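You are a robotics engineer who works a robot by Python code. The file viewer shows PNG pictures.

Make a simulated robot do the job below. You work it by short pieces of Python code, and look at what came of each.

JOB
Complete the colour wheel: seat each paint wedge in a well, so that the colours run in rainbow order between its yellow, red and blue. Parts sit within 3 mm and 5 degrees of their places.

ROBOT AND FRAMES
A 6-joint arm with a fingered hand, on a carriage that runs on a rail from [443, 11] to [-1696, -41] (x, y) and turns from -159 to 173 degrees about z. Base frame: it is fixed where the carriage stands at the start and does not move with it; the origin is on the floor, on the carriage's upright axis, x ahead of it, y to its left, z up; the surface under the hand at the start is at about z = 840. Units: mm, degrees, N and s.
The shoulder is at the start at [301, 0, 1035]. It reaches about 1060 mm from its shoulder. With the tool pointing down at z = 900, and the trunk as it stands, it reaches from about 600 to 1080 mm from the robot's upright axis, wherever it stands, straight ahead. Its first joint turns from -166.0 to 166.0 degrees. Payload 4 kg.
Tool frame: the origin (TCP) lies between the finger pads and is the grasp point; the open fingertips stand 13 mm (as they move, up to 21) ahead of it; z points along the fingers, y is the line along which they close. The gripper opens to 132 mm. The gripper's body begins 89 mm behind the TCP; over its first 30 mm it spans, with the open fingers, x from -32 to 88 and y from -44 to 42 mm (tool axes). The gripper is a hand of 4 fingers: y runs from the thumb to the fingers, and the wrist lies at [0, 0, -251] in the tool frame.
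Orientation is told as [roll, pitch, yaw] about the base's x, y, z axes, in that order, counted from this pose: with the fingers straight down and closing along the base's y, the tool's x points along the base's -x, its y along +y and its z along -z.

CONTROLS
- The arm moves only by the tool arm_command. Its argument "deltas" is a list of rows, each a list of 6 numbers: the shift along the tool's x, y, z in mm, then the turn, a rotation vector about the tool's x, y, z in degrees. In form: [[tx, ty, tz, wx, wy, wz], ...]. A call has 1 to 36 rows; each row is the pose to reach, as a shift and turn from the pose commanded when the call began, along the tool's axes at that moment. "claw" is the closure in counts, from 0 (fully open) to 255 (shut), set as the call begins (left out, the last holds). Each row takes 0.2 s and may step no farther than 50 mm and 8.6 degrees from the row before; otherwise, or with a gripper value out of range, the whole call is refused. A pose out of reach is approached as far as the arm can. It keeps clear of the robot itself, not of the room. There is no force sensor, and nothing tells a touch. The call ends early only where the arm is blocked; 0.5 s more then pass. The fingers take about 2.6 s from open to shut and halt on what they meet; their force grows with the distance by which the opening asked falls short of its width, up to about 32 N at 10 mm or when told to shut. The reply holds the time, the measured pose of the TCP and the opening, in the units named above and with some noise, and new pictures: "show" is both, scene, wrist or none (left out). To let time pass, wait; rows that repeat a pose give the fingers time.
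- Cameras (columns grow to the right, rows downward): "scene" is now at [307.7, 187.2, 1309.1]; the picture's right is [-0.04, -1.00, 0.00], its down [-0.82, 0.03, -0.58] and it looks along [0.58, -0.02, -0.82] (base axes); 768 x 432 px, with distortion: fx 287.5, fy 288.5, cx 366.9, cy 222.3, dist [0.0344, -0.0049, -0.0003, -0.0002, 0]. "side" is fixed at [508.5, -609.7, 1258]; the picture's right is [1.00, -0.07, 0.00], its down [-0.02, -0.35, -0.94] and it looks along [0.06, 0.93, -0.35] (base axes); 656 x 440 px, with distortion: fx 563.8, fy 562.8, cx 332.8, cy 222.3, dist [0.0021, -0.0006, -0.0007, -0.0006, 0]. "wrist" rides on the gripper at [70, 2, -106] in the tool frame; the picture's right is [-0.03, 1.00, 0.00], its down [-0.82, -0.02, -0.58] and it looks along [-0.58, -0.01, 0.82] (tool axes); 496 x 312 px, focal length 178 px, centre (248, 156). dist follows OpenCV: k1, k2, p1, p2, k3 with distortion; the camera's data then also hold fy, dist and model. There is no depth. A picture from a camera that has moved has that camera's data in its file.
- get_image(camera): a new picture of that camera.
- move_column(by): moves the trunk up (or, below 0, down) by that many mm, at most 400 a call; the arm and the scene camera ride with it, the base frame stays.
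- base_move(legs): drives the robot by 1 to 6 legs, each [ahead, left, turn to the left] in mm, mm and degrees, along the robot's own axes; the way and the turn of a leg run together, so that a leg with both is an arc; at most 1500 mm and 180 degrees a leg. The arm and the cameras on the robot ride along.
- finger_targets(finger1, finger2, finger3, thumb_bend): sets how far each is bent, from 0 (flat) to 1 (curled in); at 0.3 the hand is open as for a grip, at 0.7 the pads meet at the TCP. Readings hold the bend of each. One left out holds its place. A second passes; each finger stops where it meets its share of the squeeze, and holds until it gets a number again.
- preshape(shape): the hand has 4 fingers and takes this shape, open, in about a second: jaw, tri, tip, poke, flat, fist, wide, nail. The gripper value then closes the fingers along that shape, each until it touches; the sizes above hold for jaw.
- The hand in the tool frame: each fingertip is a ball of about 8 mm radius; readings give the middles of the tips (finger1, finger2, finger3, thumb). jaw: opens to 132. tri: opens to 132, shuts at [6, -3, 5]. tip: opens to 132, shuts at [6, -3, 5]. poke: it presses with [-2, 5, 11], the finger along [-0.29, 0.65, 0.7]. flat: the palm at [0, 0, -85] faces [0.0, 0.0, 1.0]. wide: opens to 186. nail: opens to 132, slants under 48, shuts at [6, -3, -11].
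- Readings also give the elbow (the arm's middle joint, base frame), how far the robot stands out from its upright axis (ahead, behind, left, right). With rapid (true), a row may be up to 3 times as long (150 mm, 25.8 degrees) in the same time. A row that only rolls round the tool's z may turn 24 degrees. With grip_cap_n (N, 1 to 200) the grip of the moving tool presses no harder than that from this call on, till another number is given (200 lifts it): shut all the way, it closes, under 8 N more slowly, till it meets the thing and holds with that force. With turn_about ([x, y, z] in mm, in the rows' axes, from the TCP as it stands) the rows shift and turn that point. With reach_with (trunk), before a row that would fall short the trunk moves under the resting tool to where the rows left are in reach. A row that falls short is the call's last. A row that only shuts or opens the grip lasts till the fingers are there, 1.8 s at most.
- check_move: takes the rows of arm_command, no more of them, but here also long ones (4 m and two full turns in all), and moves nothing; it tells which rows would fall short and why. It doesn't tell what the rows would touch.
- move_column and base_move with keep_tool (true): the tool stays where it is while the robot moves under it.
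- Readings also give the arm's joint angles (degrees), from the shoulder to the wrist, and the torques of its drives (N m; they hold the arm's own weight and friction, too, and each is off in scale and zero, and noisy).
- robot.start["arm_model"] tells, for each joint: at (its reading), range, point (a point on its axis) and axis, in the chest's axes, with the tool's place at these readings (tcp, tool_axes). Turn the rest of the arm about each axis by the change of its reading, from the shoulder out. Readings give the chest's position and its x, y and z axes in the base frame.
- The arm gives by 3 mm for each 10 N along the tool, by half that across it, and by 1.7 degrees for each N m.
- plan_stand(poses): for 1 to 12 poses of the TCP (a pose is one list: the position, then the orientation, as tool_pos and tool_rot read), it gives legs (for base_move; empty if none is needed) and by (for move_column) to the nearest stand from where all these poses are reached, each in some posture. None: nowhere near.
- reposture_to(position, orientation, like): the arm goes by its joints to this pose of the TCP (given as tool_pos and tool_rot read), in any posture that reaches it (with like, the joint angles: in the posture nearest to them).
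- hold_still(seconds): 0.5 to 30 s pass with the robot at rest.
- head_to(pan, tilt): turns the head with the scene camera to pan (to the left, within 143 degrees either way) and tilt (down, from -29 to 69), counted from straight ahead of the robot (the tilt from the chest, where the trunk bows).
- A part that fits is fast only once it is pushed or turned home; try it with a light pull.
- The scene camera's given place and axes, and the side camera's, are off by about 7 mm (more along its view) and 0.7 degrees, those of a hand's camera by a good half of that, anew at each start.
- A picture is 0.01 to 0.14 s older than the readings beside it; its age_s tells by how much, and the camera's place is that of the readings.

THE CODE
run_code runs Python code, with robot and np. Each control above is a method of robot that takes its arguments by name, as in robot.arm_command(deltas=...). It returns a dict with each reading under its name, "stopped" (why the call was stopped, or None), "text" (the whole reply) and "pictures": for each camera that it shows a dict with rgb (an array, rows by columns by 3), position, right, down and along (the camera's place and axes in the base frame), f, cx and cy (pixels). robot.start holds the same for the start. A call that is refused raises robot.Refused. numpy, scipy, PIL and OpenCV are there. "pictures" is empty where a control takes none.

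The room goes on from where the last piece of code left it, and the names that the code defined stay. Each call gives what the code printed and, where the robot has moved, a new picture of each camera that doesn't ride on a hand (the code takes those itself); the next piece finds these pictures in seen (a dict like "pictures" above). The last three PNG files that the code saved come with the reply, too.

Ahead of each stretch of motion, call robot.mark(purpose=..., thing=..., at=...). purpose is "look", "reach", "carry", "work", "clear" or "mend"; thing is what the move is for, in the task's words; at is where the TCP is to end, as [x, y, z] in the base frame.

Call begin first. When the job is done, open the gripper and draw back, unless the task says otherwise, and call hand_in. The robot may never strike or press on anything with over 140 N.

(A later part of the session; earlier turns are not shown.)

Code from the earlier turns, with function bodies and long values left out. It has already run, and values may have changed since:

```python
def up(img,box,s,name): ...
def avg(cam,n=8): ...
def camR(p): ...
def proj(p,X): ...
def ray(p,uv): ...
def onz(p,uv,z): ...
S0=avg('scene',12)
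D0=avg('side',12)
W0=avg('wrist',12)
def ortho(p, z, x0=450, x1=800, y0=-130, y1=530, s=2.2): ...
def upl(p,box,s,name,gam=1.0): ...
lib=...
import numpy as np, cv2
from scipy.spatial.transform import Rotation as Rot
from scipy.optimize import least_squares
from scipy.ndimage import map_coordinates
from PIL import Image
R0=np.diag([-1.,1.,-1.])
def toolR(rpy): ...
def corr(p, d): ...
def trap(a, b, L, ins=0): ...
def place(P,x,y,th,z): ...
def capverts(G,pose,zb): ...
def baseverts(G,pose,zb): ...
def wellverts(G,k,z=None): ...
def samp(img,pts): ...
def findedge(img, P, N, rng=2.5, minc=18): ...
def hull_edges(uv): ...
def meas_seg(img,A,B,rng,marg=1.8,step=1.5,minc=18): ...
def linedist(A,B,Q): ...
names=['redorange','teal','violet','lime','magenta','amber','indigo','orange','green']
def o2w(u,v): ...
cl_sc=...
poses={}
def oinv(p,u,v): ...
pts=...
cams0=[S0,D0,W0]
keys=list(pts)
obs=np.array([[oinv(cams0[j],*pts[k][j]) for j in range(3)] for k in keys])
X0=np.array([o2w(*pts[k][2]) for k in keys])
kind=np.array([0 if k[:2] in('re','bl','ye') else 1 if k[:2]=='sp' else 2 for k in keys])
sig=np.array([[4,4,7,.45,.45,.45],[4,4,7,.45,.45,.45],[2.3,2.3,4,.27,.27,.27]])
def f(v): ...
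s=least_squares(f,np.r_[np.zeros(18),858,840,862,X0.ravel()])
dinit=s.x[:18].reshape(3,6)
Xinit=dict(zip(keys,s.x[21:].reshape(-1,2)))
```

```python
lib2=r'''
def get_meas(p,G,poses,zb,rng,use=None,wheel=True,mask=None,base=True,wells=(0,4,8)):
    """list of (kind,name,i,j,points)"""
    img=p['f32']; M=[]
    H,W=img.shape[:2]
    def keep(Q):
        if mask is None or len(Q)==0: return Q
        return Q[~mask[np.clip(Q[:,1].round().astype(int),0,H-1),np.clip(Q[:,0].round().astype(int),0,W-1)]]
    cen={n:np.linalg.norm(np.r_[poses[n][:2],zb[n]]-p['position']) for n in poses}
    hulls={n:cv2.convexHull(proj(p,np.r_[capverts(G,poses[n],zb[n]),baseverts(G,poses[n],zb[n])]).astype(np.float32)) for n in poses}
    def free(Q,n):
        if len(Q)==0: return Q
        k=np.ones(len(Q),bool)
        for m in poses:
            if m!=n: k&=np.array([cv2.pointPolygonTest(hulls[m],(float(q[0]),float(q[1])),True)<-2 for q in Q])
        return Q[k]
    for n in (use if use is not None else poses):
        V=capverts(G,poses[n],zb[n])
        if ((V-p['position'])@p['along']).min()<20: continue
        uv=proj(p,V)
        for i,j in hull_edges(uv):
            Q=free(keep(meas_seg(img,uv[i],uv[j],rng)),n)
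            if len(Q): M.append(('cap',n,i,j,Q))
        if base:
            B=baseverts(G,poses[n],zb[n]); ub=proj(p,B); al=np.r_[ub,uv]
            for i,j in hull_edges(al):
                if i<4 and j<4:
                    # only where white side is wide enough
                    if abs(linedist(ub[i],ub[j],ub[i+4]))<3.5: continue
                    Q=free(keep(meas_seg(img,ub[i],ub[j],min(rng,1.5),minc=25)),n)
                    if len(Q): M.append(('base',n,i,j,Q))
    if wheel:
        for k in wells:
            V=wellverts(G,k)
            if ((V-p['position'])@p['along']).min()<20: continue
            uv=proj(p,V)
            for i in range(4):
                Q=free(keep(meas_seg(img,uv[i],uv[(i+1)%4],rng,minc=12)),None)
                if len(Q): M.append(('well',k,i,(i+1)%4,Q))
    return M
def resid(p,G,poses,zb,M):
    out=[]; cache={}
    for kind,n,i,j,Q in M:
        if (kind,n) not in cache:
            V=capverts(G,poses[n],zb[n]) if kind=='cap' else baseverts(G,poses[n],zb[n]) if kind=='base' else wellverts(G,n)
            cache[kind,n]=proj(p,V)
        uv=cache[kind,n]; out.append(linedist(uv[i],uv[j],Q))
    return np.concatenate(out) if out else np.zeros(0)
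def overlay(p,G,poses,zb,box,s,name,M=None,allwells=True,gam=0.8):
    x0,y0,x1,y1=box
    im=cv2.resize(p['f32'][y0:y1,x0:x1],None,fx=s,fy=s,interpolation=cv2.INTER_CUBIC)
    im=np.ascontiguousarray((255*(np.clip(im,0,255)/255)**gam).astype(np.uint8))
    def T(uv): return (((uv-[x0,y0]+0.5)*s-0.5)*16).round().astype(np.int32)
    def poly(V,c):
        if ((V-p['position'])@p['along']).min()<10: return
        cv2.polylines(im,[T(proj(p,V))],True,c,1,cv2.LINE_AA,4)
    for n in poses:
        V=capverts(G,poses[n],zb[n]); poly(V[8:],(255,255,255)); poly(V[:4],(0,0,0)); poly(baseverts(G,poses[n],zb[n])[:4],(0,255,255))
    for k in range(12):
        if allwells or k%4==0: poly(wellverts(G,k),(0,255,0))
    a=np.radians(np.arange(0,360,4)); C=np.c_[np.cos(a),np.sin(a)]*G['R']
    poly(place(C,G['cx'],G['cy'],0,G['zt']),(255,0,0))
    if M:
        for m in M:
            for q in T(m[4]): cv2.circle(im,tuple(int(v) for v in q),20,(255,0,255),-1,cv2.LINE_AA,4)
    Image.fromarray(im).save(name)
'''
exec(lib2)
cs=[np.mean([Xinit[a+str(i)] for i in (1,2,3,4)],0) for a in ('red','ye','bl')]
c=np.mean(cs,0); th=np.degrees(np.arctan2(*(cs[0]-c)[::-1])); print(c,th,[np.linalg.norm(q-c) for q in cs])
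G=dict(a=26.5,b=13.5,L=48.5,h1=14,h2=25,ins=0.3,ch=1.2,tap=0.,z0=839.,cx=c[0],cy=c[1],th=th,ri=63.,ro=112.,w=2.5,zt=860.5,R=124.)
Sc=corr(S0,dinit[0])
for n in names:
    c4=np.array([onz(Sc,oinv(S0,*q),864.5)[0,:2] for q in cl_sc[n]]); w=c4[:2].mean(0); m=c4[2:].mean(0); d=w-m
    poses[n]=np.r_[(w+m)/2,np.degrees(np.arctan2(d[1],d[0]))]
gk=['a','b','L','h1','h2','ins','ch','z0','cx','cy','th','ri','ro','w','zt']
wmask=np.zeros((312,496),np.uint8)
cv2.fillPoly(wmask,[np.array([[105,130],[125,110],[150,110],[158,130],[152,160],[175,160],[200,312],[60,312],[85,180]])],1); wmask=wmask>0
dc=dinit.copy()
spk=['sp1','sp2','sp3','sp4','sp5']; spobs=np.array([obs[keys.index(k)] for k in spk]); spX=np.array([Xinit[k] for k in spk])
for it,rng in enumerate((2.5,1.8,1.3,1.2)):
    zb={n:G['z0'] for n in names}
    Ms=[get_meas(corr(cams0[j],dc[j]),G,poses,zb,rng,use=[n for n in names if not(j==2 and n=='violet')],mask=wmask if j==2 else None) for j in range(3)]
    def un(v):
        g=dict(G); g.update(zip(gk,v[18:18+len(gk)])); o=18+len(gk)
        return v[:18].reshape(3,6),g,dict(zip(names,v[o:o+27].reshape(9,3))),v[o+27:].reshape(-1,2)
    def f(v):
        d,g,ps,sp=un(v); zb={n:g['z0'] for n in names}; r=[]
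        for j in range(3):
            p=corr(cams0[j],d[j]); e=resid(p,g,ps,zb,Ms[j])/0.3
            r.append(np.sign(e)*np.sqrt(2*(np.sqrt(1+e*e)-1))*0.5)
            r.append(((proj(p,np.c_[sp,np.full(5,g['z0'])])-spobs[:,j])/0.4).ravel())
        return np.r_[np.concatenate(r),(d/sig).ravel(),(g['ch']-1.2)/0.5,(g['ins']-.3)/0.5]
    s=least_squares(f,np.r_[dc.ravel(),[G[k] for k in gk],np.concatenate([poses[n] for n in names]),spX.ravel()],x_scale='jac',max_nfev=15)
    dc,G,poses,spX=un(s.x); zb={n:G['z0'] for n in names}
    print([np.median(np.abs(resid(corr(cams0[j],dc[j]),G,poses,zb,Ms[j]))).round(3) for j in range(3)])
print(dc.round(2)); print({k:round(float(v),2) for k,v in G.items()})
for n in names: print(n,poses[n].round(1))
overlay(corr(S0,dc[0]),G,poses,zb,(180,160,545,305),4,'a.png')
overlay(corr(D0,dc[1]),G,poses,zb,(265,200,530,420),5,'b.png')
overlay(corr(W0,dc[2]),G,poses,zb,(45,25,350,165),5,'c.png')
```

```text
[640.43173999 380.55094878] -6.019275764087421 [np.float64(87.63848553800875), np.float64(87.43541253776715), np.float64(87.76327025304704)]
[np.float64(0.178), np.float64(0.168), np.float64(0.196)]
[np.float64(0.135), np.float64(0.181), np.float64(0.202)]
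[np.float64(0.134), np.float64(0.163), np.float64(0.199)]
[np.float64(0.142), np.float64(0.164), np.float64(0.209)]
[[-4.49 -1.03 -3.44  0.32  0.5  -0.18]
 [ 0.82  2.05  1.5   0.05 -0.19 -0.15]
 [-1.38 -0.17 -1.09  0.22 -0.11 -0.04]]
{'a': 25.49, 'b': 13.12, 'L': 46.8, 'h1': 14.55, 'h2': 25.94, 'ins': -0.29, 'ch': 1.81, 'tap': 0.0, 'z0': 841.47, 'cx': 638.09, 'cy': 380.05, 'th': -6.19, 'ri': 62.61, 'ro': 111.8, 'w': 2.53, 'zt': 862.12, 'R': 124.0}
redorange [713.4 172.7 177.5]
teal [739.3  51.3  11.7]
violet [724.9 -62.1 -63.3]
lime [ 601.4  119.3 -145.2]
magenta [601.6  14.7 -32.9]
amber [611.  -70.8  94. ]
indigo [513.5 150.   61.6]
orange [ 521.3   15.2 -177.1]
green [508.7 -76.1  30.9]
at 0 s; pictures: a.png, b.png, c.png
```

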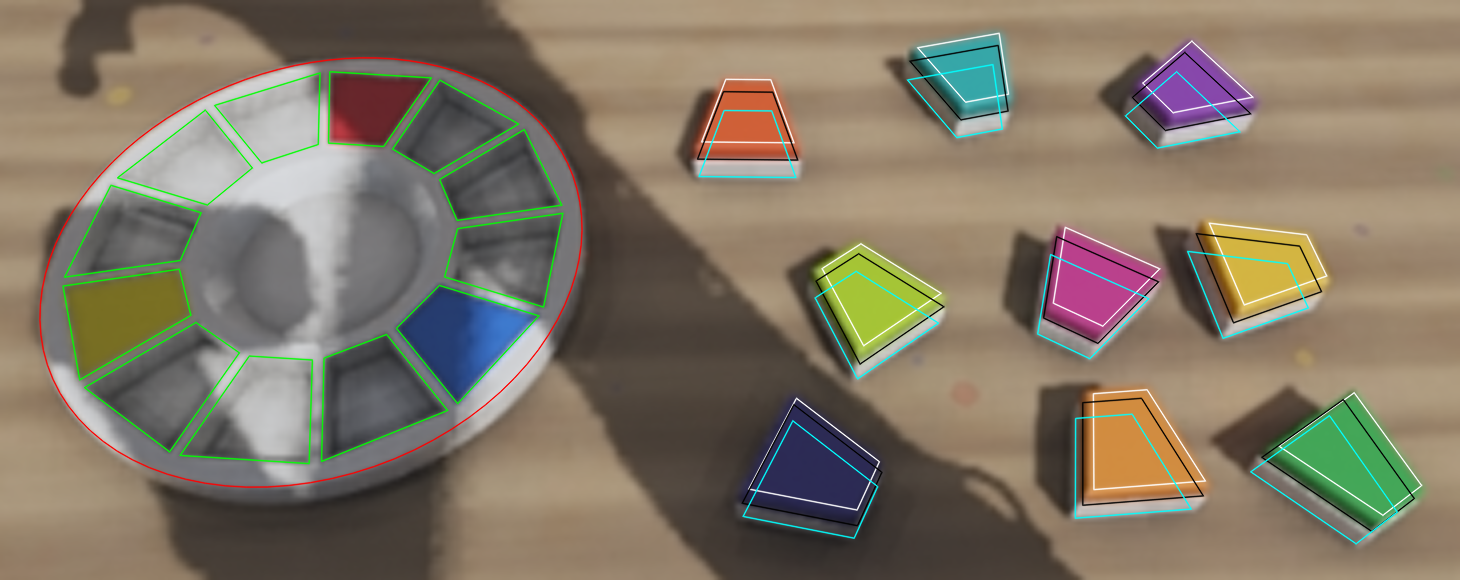

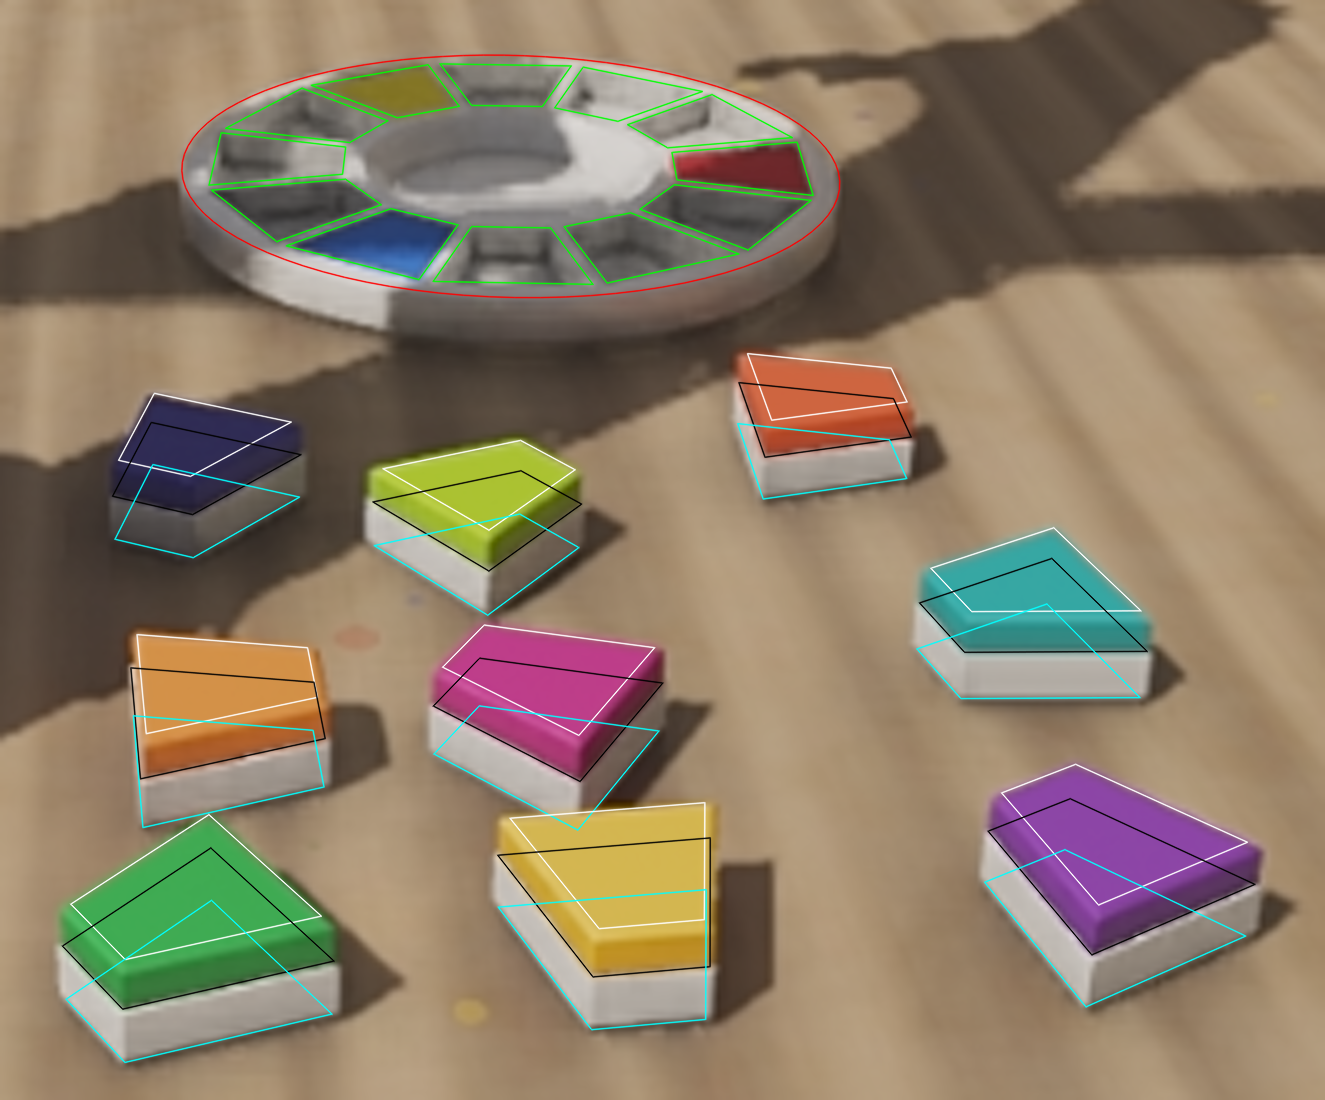

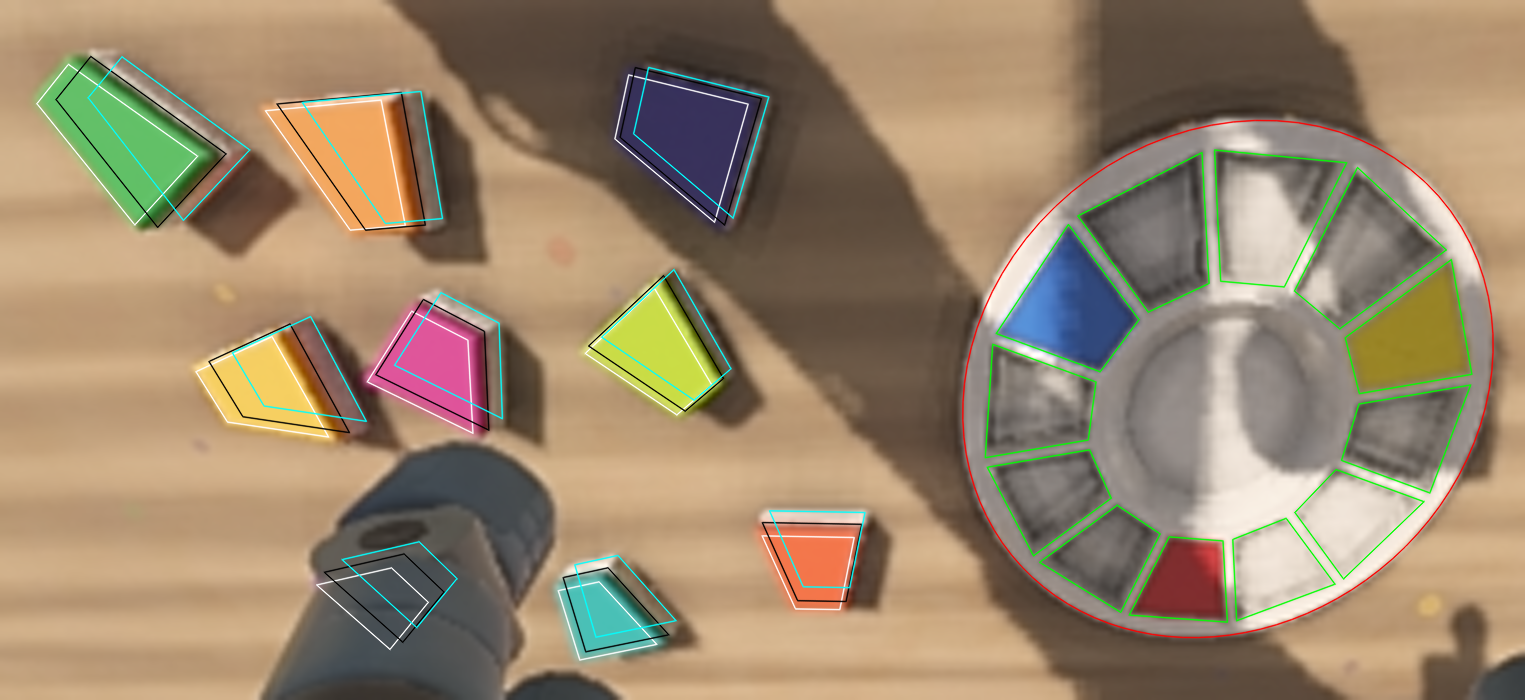

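```python
upl(D0,(280,0,370,95),10,'a.png',0.7)
upl(S0,(90,0,360,130),5,'b.png',0.7)
wellk=dict(redorange=1,orange=2,amber=3,lime=5,green=6,teal=7,indigo=9,violet=10,magenta=11)
def wellpose(k,G=None):
    G=G or globals()['G']
    th=G['th']+30*k; r=(G['ri']+G['ro'])/2
    return np.array([G['cx']+r*np.cos(np.radians(th)),G['cy']+r*np.sin(np.radians(th)),th])
P=[[*poses[n][:2],862,0,0,-90] for n in names]+[[*wellpose(k)[:2],880,0,0,-45] for k in (1,3,6)]
print(robot.plan_stand(poses=P))
for n in names: print(n,poses[n].round(1),wellpose(wellk[n]).round(1))
```

```text
{'stopped': None, 'text': 'legs: []\nby: -200.0', 'legs': [], 'by': -200.0, 'pictures': {}}
redorange [713.4 172.7 177.5] [717.9 415.3  23.8]
teal [739.3  51.3  11.7] [558.3 344.8 203.8]
violet [724.9 -62.1 -63.3] [673.3 300.3 293.8]
lime [ 601.4  119.3 -145.2] [567.7 431.5 143.8]
magenta [601.6  14.7 -32.9] [708.5 328.6 323.8]
amber [611.  -70.8  94. ] [647.5 466.7  83.8]
indigo [513.5 150.   61.6] [628.7 293.4 263.8]
orange [ 521.3   15.2 -177.1] [689.6 450.4  53.8]
green [508.7 -76.1  30.9] [551.4 389.5 173.8]
at 0 s; pictures: scene, side, a.png, b.png
```

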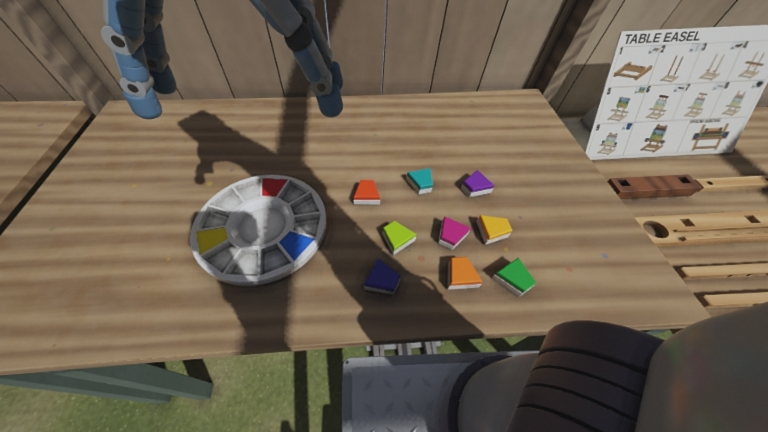

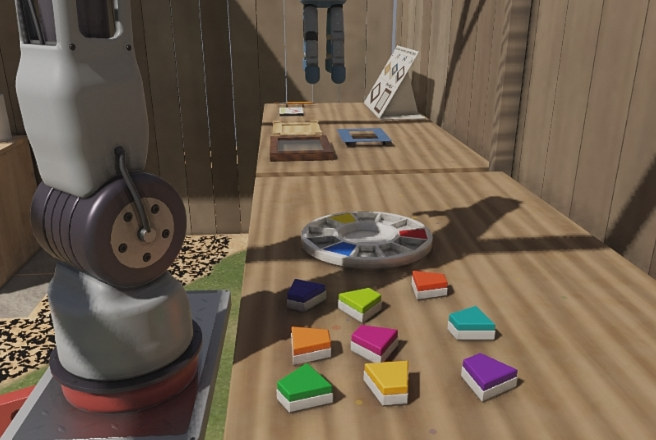

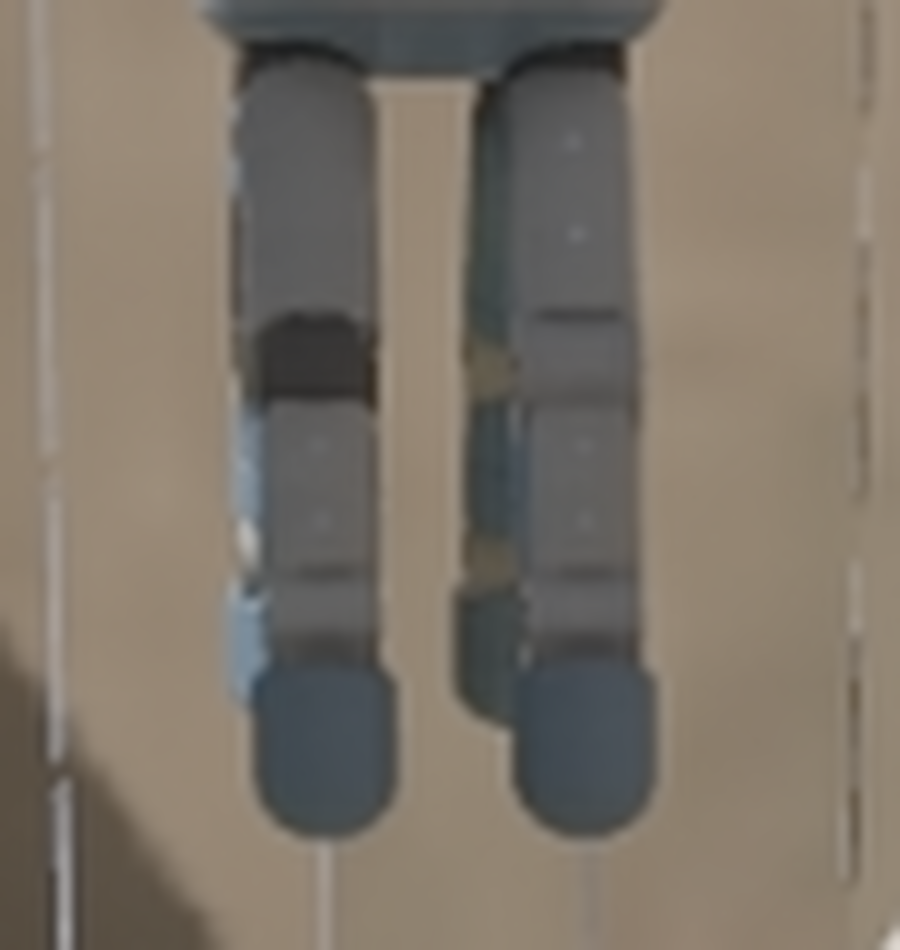

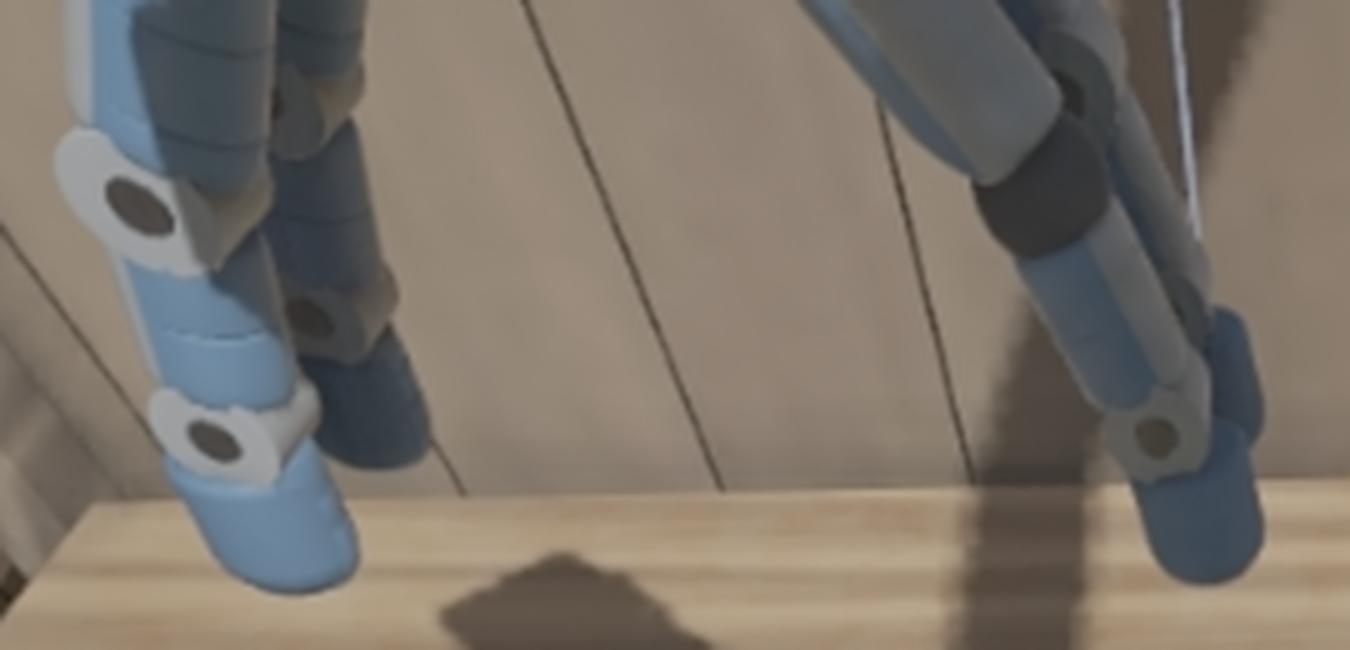

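```python
Sc=corr(S0,dc[0]); Dc=corr(D0,dc[1])
print(onz(Sc,[[367,344],[520,336],[200,356]],840).round(0), onz(Dc,[[255,175],[228,438]],840).round(0))
def tri(p1,u1,p2,u2):
    a=ray(p1,u1)[0]; b=ray(p2,u2)[0]; A=np.c_[a,-b]; t=np.linalg.lstsq(A,p2['position']-p1['position'],rcond=None)[0]
    return p1['position']+a*t[0],p2['position']+b*t[1]
print(tri(Sc,[343,359],Dc,[230,292]))
upl(S0,(300,300,768,432),3,'a.png',0.7); upl(D0,(0,0,330,440),3,'b.png',0.7)
```

```text
[[413. 183. 840.]
 [417. -57. 840.]
 [407. 433. 840.]] [[ 396.  872.  840.]
 [ 432. -134.  840.]]
(array([396.24407738, 220.7893662 , 825.81357547]), array([396.1182898 , 220.75928726, 825.78864253]))
at 0 s; pictures: a.png, b.png
```

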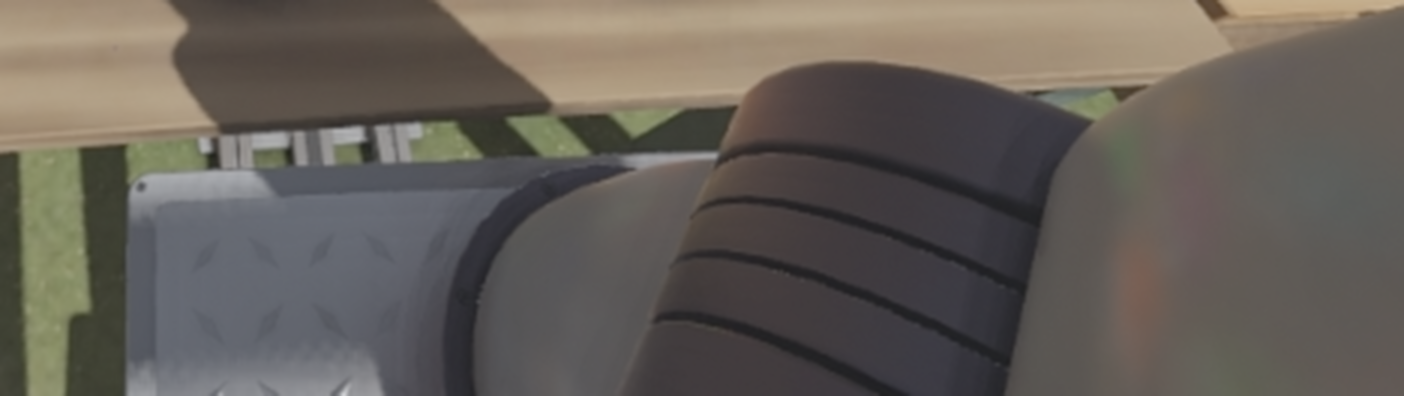

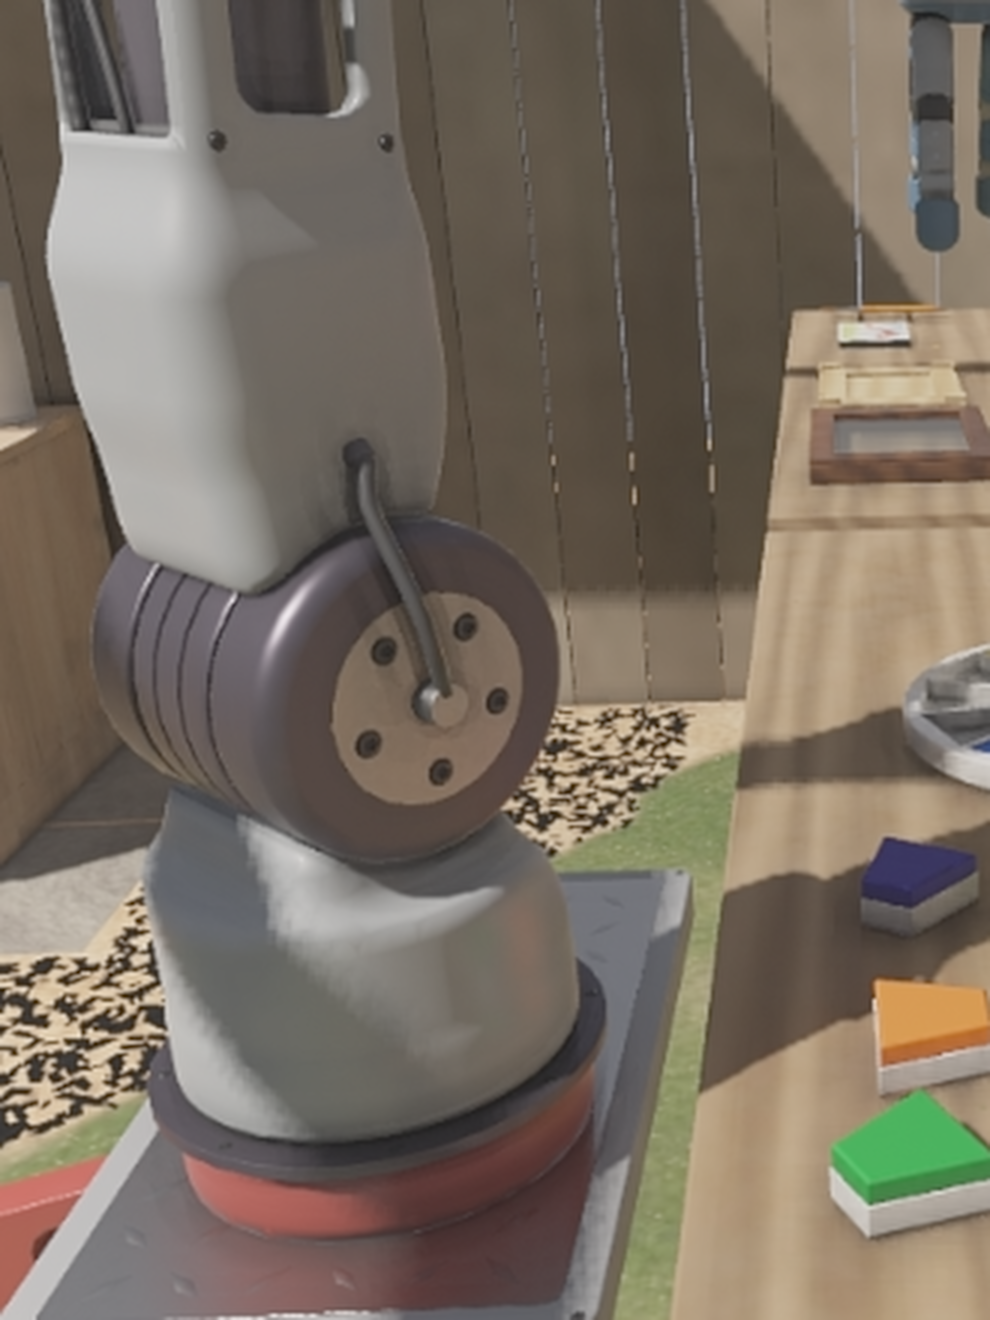

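```python
robot.mark(purpose='reach',thing='violet paint wedge',at=[725,-62,862])
r=robot.base_move(legs=[[-130,0,0]],keep_tool=True); print(r['text'])
r=robot.preshape(shape='tip'); print(r['text'])
W1=avg('wrist',6); upl(W1,(0,0,496,312),3,'c.png',0.8)
```

```text
time: 3.3
tool_pos: [554.7, 286.7, 1170.7]
tool_rot: [0.0, 0.0, 0.1]
opening: 132.0
shape: jaw
bend: [0.3, 0.3, 0.3, 0.3]
fingertips: [[17.9, 74.0, 4.9], [-17.8, 73.7, 4.9], [-17.7, -74.4, 4.6], [18.8, -74.5, 4.5]]
joint angles: [-37.1, 8.6, 0.0, 91.4, 0.0, 80.0, -52.9]
joint torques: [0.3, -14.51, 0.31, -8.42, 0.02, -0.09, 0.07]
elbow: [255.6, 61.3, 1447.5]
trunk travel left (down, up): [-350.0, 278.0]
robot x, y, heading: [-128.0, -1.7, 0.2]
stands out: [805.0, 1800.0, 372.0, 238.0]
chest position: [171.5, -2.8, 1034.5]
chest axes: [[1.0, 0.002, 0.0], [-0.002, 1.0, 0.0], [0.0, 0.0, 1.0]]
head pan, tilt: [-2.1, 54.8]
time: 4.2
tool_pos: [554.6, 286.7, 1170.7]
tool_rot: [0.0, 0.0, 0.1]
opening: 132.0
shape: tip
bend: [0.3, 0.3, 0.3, 0.3]
fingertips: [[17.9, 74.0, 4.9], [-17.8, 73.7, 4.9], [-17.7, -74.4, 4.6], [18.8, -74.5, 4.5]]
joint angles: [-37.1, 8.6, 0.0, 91.4, 0.0, 80.0, -52.9]
joint torques: [0.32, -14.89, 0.18, -8.37, 0.01, -0.01, 0.03]
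elbow: [255.6, 61.3, 1447.5]
trunk travel left (down, up): [-350.0, 278.0]
robot x, y, heading: [-128.1, -1.7, 0.2]
stands out: [805.0, 1800.0, 372.0, 238.0]
chest position: [171.4, -2.8, 1034.5]
chest axes: [[1.0, 0.002, 0.0], [-0.002, 1.0, 0.0], [0.0, 0.0, 1.0]]
head pan, tilt: [-2.1, 54.8]
at 4 s; pictures: scene, side, c.png
```

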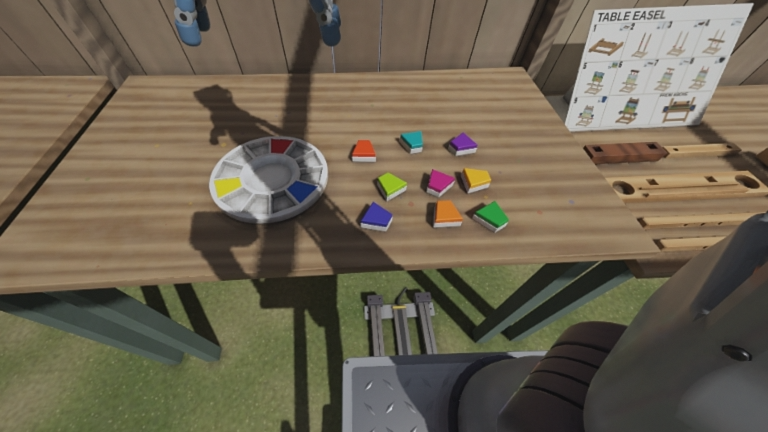

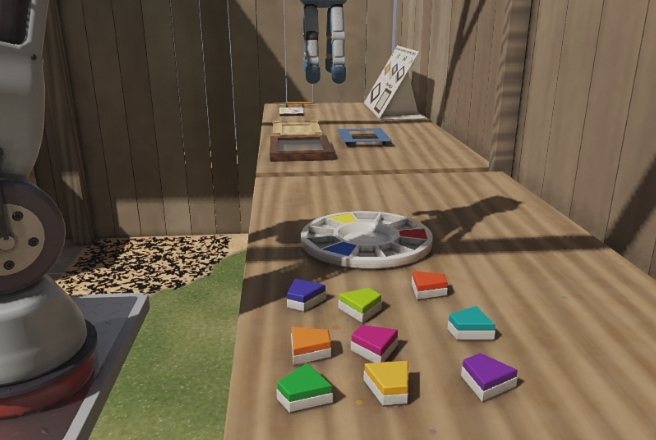

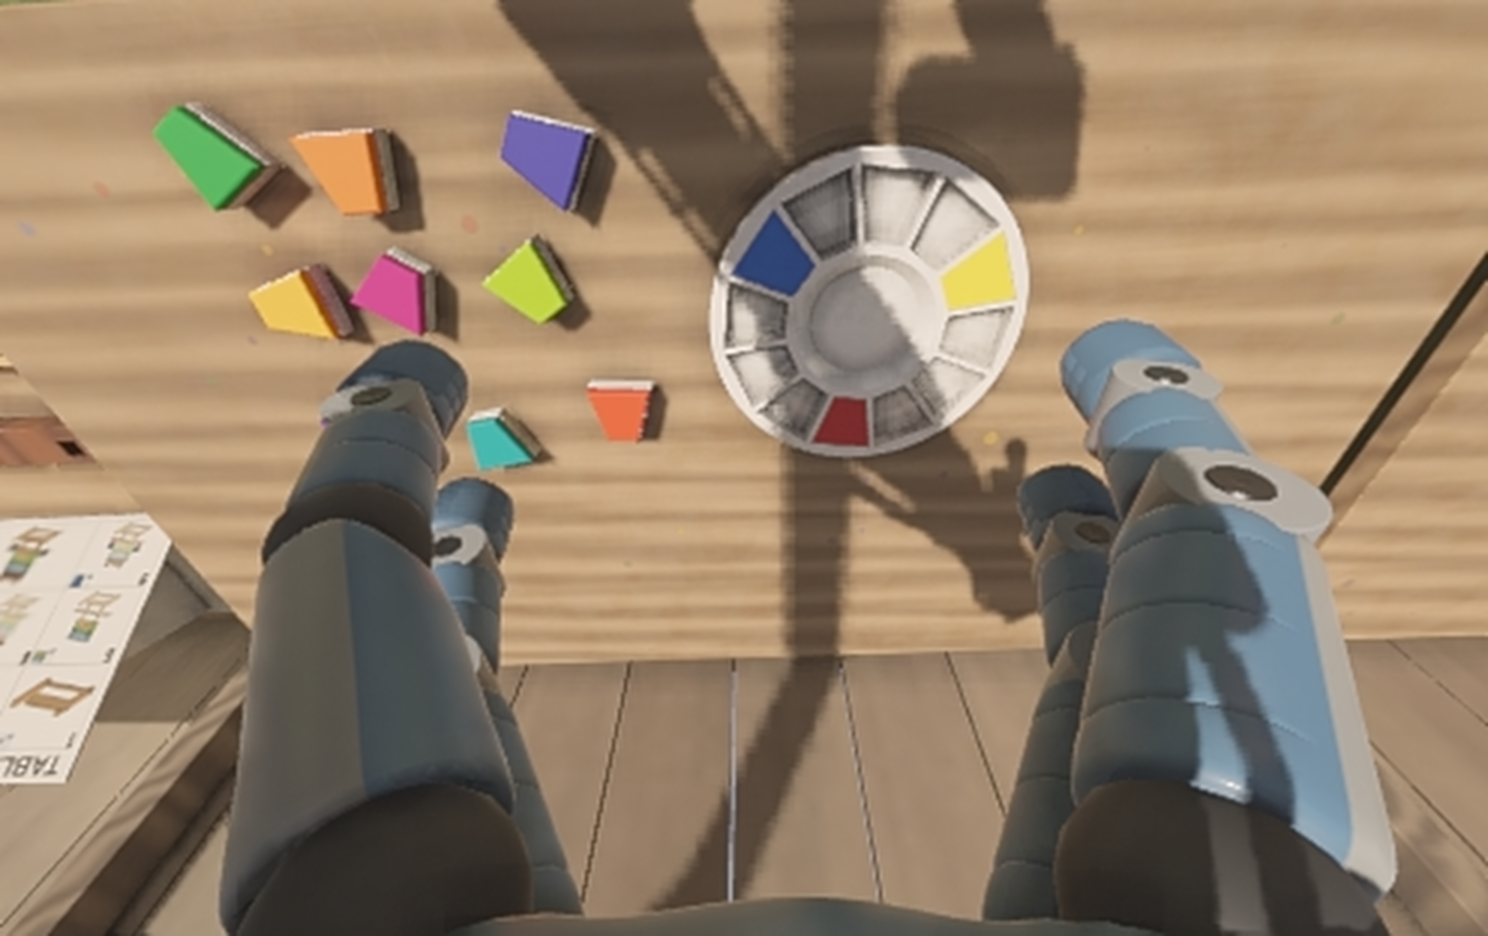

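```python
lib3=r'''
from scipy.interpolate import PchipInterpolator
def unwrap_to(a,ref): return a+360*np.round((ref-a)/360)
def yaw_of(r):
    j=r['joint angles']; return unwrap_to(r['tool_rot'][2],-(j[0]+j[6])-90)
def rows_from(cur,path):
    R=toolR([0,0,cur[3]]); out=[]
    for q in path:
        d=R.T@(np.array(q[:3])-cur[:3]); out.append([*np.round(d,2).tolist(),0,0,float(np.round(-(q[3]-cur[3]),2))])
    return out
def timed(P,vmax=46.,wmax=8.3,acc=16.,v_end=None,slow=None):
    """P dense path (n,4) -> rows with smooth speed"""
    dp=np.linalg.norm(np.diff(P[:,:3],axis=0),axis=1); dw=np.abs(np.diff(P[:,3]))*vmax/wmax
    ds=np.maximum(np.maximum(dp,dw),1e-9); s=np.r_[0,np.cumsum(ds)]; L=s[-1]
    v=np.minimum(vmax,np.minimum(np.sqrt(2*acc*s+16),np.sqrt(2*acc*(L-s)+16)))
    if slow is not None: v=np.minimum(v,slow(P))
    t=np.r_[0,np.cumsum(ds/((v[1:]+v[:-1])/2))]; n=max(1,int(np.ceil(t[-1])))
    tt=np.arange(1,n+1)*t[-1]/n
    return np.c_[[np.interp(tt,t,P[:,k]) for k in range(4)]].T
def line(a,b,n=200): return np.linspace(np.array(a,float),np.array(b,float),n)
def bez(pts,n=300):
    pts=np.array(pts,float); from scipy.special import comb
    t=np.linspace(0,1,n)[:,None]; m=len(pts)-1
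    return sum(comb(m,i)*t**i*(1-t)**(m-i)*pts[i] for i in range(m+1))
def run_path(path,**kw):
    global CMD,last
    path=np.array(path)
    for i in range(0,len(path),36):
        seg=path[i:i+36]
        last=robot.arm_command(deltas=rows_from(CMD,seg),**kw)
        if last['stopped']:
            print('STOPPED',last['text']); CMD=np.r_[last['tool_pos'],yaw_of(last)]; return last
        CMD=np.array(seg[-1],float)
    return last
def brief(r): print('t',r['time'],'pos',r['tool_pos'],'rot',r['tool_rot'],'open',r['opening'],'bend',r['bend'],'\n tips',r['fingertips'],'\n q',r['joint angles'],'tq',r['joint torques'],'cmd',CMD.round(2))
def tcp_for(xy,z,psi,off=(18.3,0)):
    R=toolR([0,0,psi]); return np.r_[np.array(xy[:2])-(R@np.array([off[0],off[1],0]))[:2],z,psi]
'''
exec(lib3)
CMD=np.array([554.7,286.6,1170.8,0.1]); 
views=[dict(p=W1,r=r)]
tgt=tcp_for(poses['violet'],950,26.7)
P=bez([CMD,[640,120,1120,10],[tgt[0],tgt[1],1060,26.7],tgt])
path=timed(P); print(len(path))
print(robot.check_move(deltas=rows_from(CMD,path))['text'])
robot.mark(purpose='reach',thing='violet paint wedge',at=[float(tgt[0]),float(tgt[1]),862])
r=run_path(path,claw=115); brief(r)
W2=avg('wrist',6); views.append(dict(p=W2,r=r))
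overlay(corr(W2,dc[2]),G,poses,zb,(0,0,496,312),3,'c.png')
```

```text
13
every row is in reach
fingertips at the last pose, as now bent (base frame): [[692.0, 5.0, 945.0], [724.0, 21.0, 945.0], [791.0, -111.0, 945.0], [759.0, -127.0, 945.0]]
t 7.2 pos [740.5, -53.9, 951.1] rot [0.0, -0.2, 26.7] open 71.8 bend [0.48, 0.48, 0.48, 0.48] 
 tips [[18.0, 43.6, 5.1], [-18.2, 43.8, 4.9], [-18.1, -44.3, 4.4], [18.3, -44.2, 5.4]] 
 q [5.3, 28.9, 0.0, 96.3, 0.1, 54.7, -121.9] tq [-0.06, -22.39, 0.29, -7.1, -0.08, -0.09, 0.07] cmd [741.27 -53.87 950.    26.7 ]
at 7 s; pictures: scene, side, c.png
```

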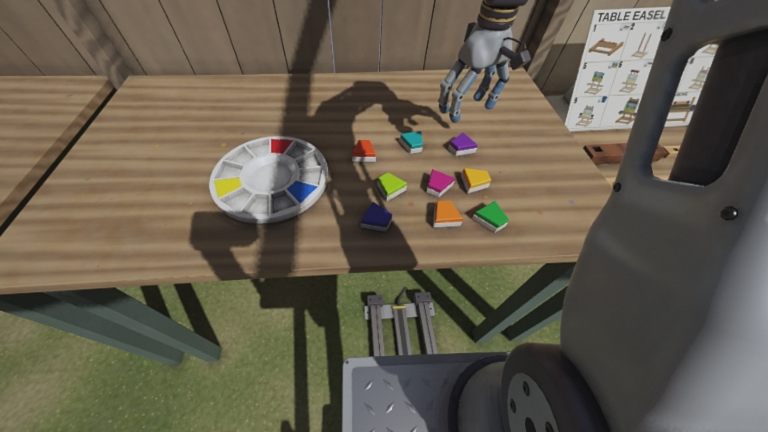

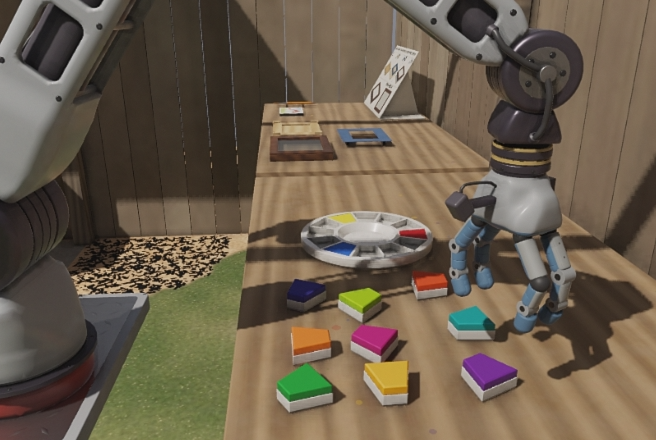

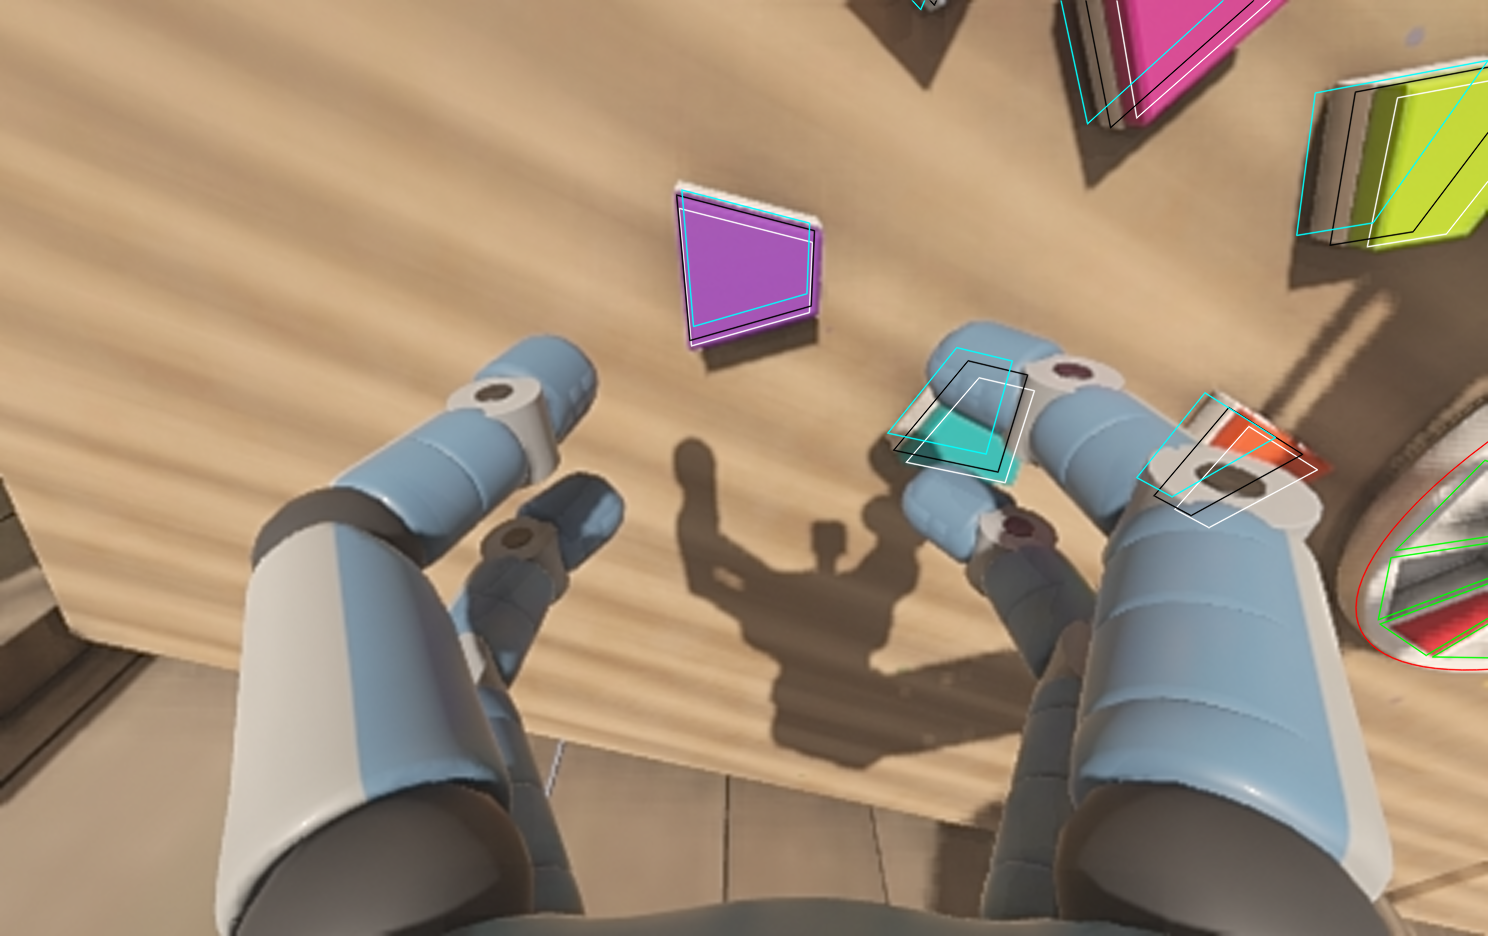

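```python
lib4=r'''
def tips_world(r,idx=None):
    R=toolR(r['tool_rot']); return np.array(r['tool_pos'])+np.array(r['fingertips'])@R.T
def handmask(r,p,grow=0.):
    """rough mask of the fingers in the wrist picture"""
    H,W=p['rgb'].shape[:2]; m=np.zeros((H,W),np.uint8); R=toolR(r['tool_rot']); o=np.array(r['tool_pos'])
    for t in r['fingertips']:
        t=np.array(t); sy=np.sign(t[1]) if abs(t[1])>1 else 1; y=abs(t[1])
        f=np.clip((74-y)/30,-1,2.2)
        j2=t+[0,sy*(3+5.5*f),-17]; j1=np.array([t[0],sy*(76-4.5*f),-46+1.5*f]); j0=np.array([t[0],sy*42,-88])
        for A,B,ra in ((t,j2,11.),(j2,j1,12.),(j1,j0,15.)):
            for s in np.linspace(0,1,14):
                c=A+(B-A)*s
                sph=np.array([[np.cos(a)*np.cos(b),np.sin(a)*np.cos(b),np.sin(b)] for a in np.linspace(0,2*np.pi,10,endpoint=False) for b in (-1.2,-.6,0,.6,1.2)])*(ra+grow)+c
                X=o+sph@R.T
                if ((X-p['position'])@p['along']).min()<5: continue
                cv2.fillConvexPoly(m,cv2.convexHull(np.clip(proj(p,X),-2000,2000).astype(np.int32)),1)
    return m>0
def rob(e): return np.sign(e)*np.sqrt(2*(np.sqrt(1+e*e)-1))
def cau(e): return np.sign(e)*np.sqrt(np.log1p(e*e/2)*2)
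'''
exec(lib4)
m=handmask(views[1]['r'],W2); im=W2['rgb'].copy(); im[m]=im[m]//2
Image.fromarray(cv2.resize(im,None,fx=2,fy=2)).save('a.png')
upl(W2,(215,50,290,130),12,'b.png',1.0)
S1=avg('scene',8); D1=avg('side',8)
```

```text
at 7 s; pictures: a.png, b.png
```

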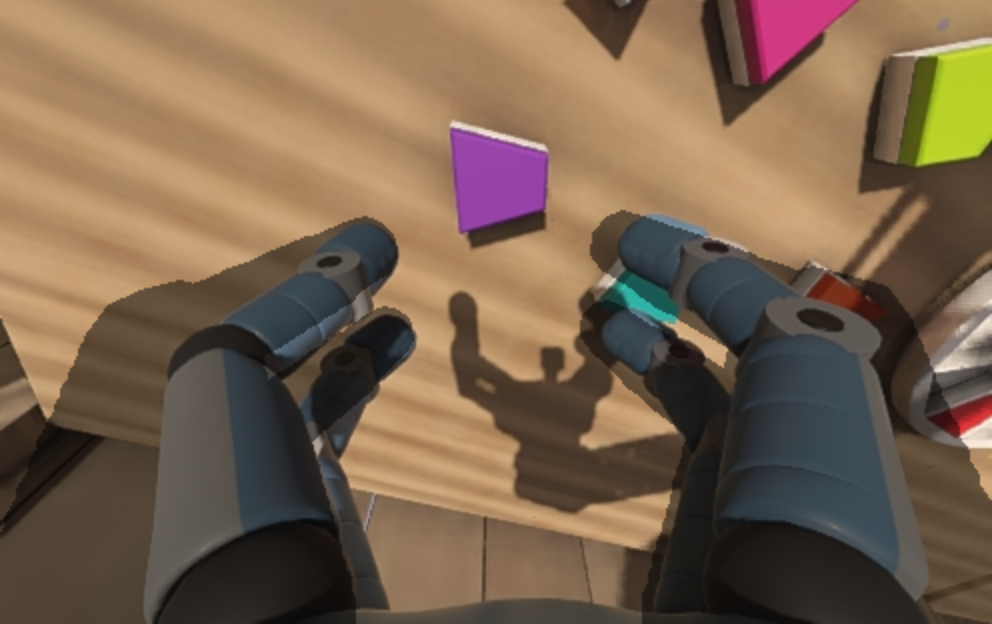

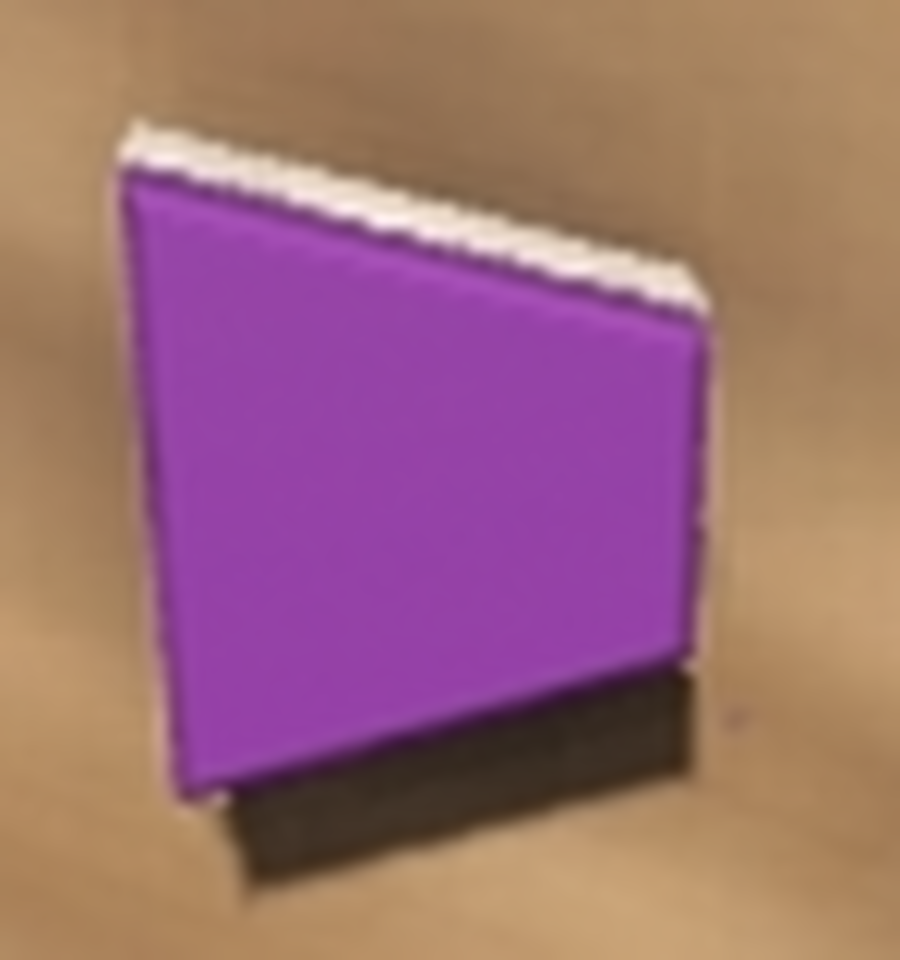

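```python
def ell_outline(p,r,i,ax=(10,8,8)):
    R=toolR(r['tool_rot']); o=np.array(r['tool_pos']); t=np.array(r['fingertips'][i])
    sph=np.array([[np.cos(a)*np.cos(b),np.sin(a)*np.cos(b),np.sin(b)] for a in np.linspace(0,2*np.pi,60,endpoint=False) for b in np.linspace(-1.5,1.5,31)])*ax+t
    return cv2.convexHull(proj(p,o+sph@R.T).astype(np.float32)).reshape(-1,2)
def showtips(p,r,box,s,name,ax=(10,8,8)):
    x0,y0,x1,y1=box
    im=np.ascontiguousarray(np.clip(cv2.resize(p['f32'][y0:y1,x0:x1],None,fx=s,fy=s,interpolation=cv2.INTER_CUBIC),0,255).astype(np.uint8))
    for i in range(4):
        cv2.polylines(im,[(((ell_outline(p,r,i,ax)-[x0,y0]+.5)*s-.5)*16).astype(np.int32)],True,(255,0,0),1,cv2.LINE_AA,4)
    Image.fromarray(im).save(name)
showtips(corr(W2,[-4.4,0,0,0,0,0]),views[1]['r'],(140,95,390,205),6,'a.png')
showtips(corr(W1,[-4.4,0,0,0,0,0]),views[0]['r'],(100,95,420,205),5,'b.png')
showtips(corr(D1,dc[1]),views[1]['r'],(440,230,580,340),10,'c.png')
```

```text
at 7 s; pictures: a.png, b.png, c.png
```

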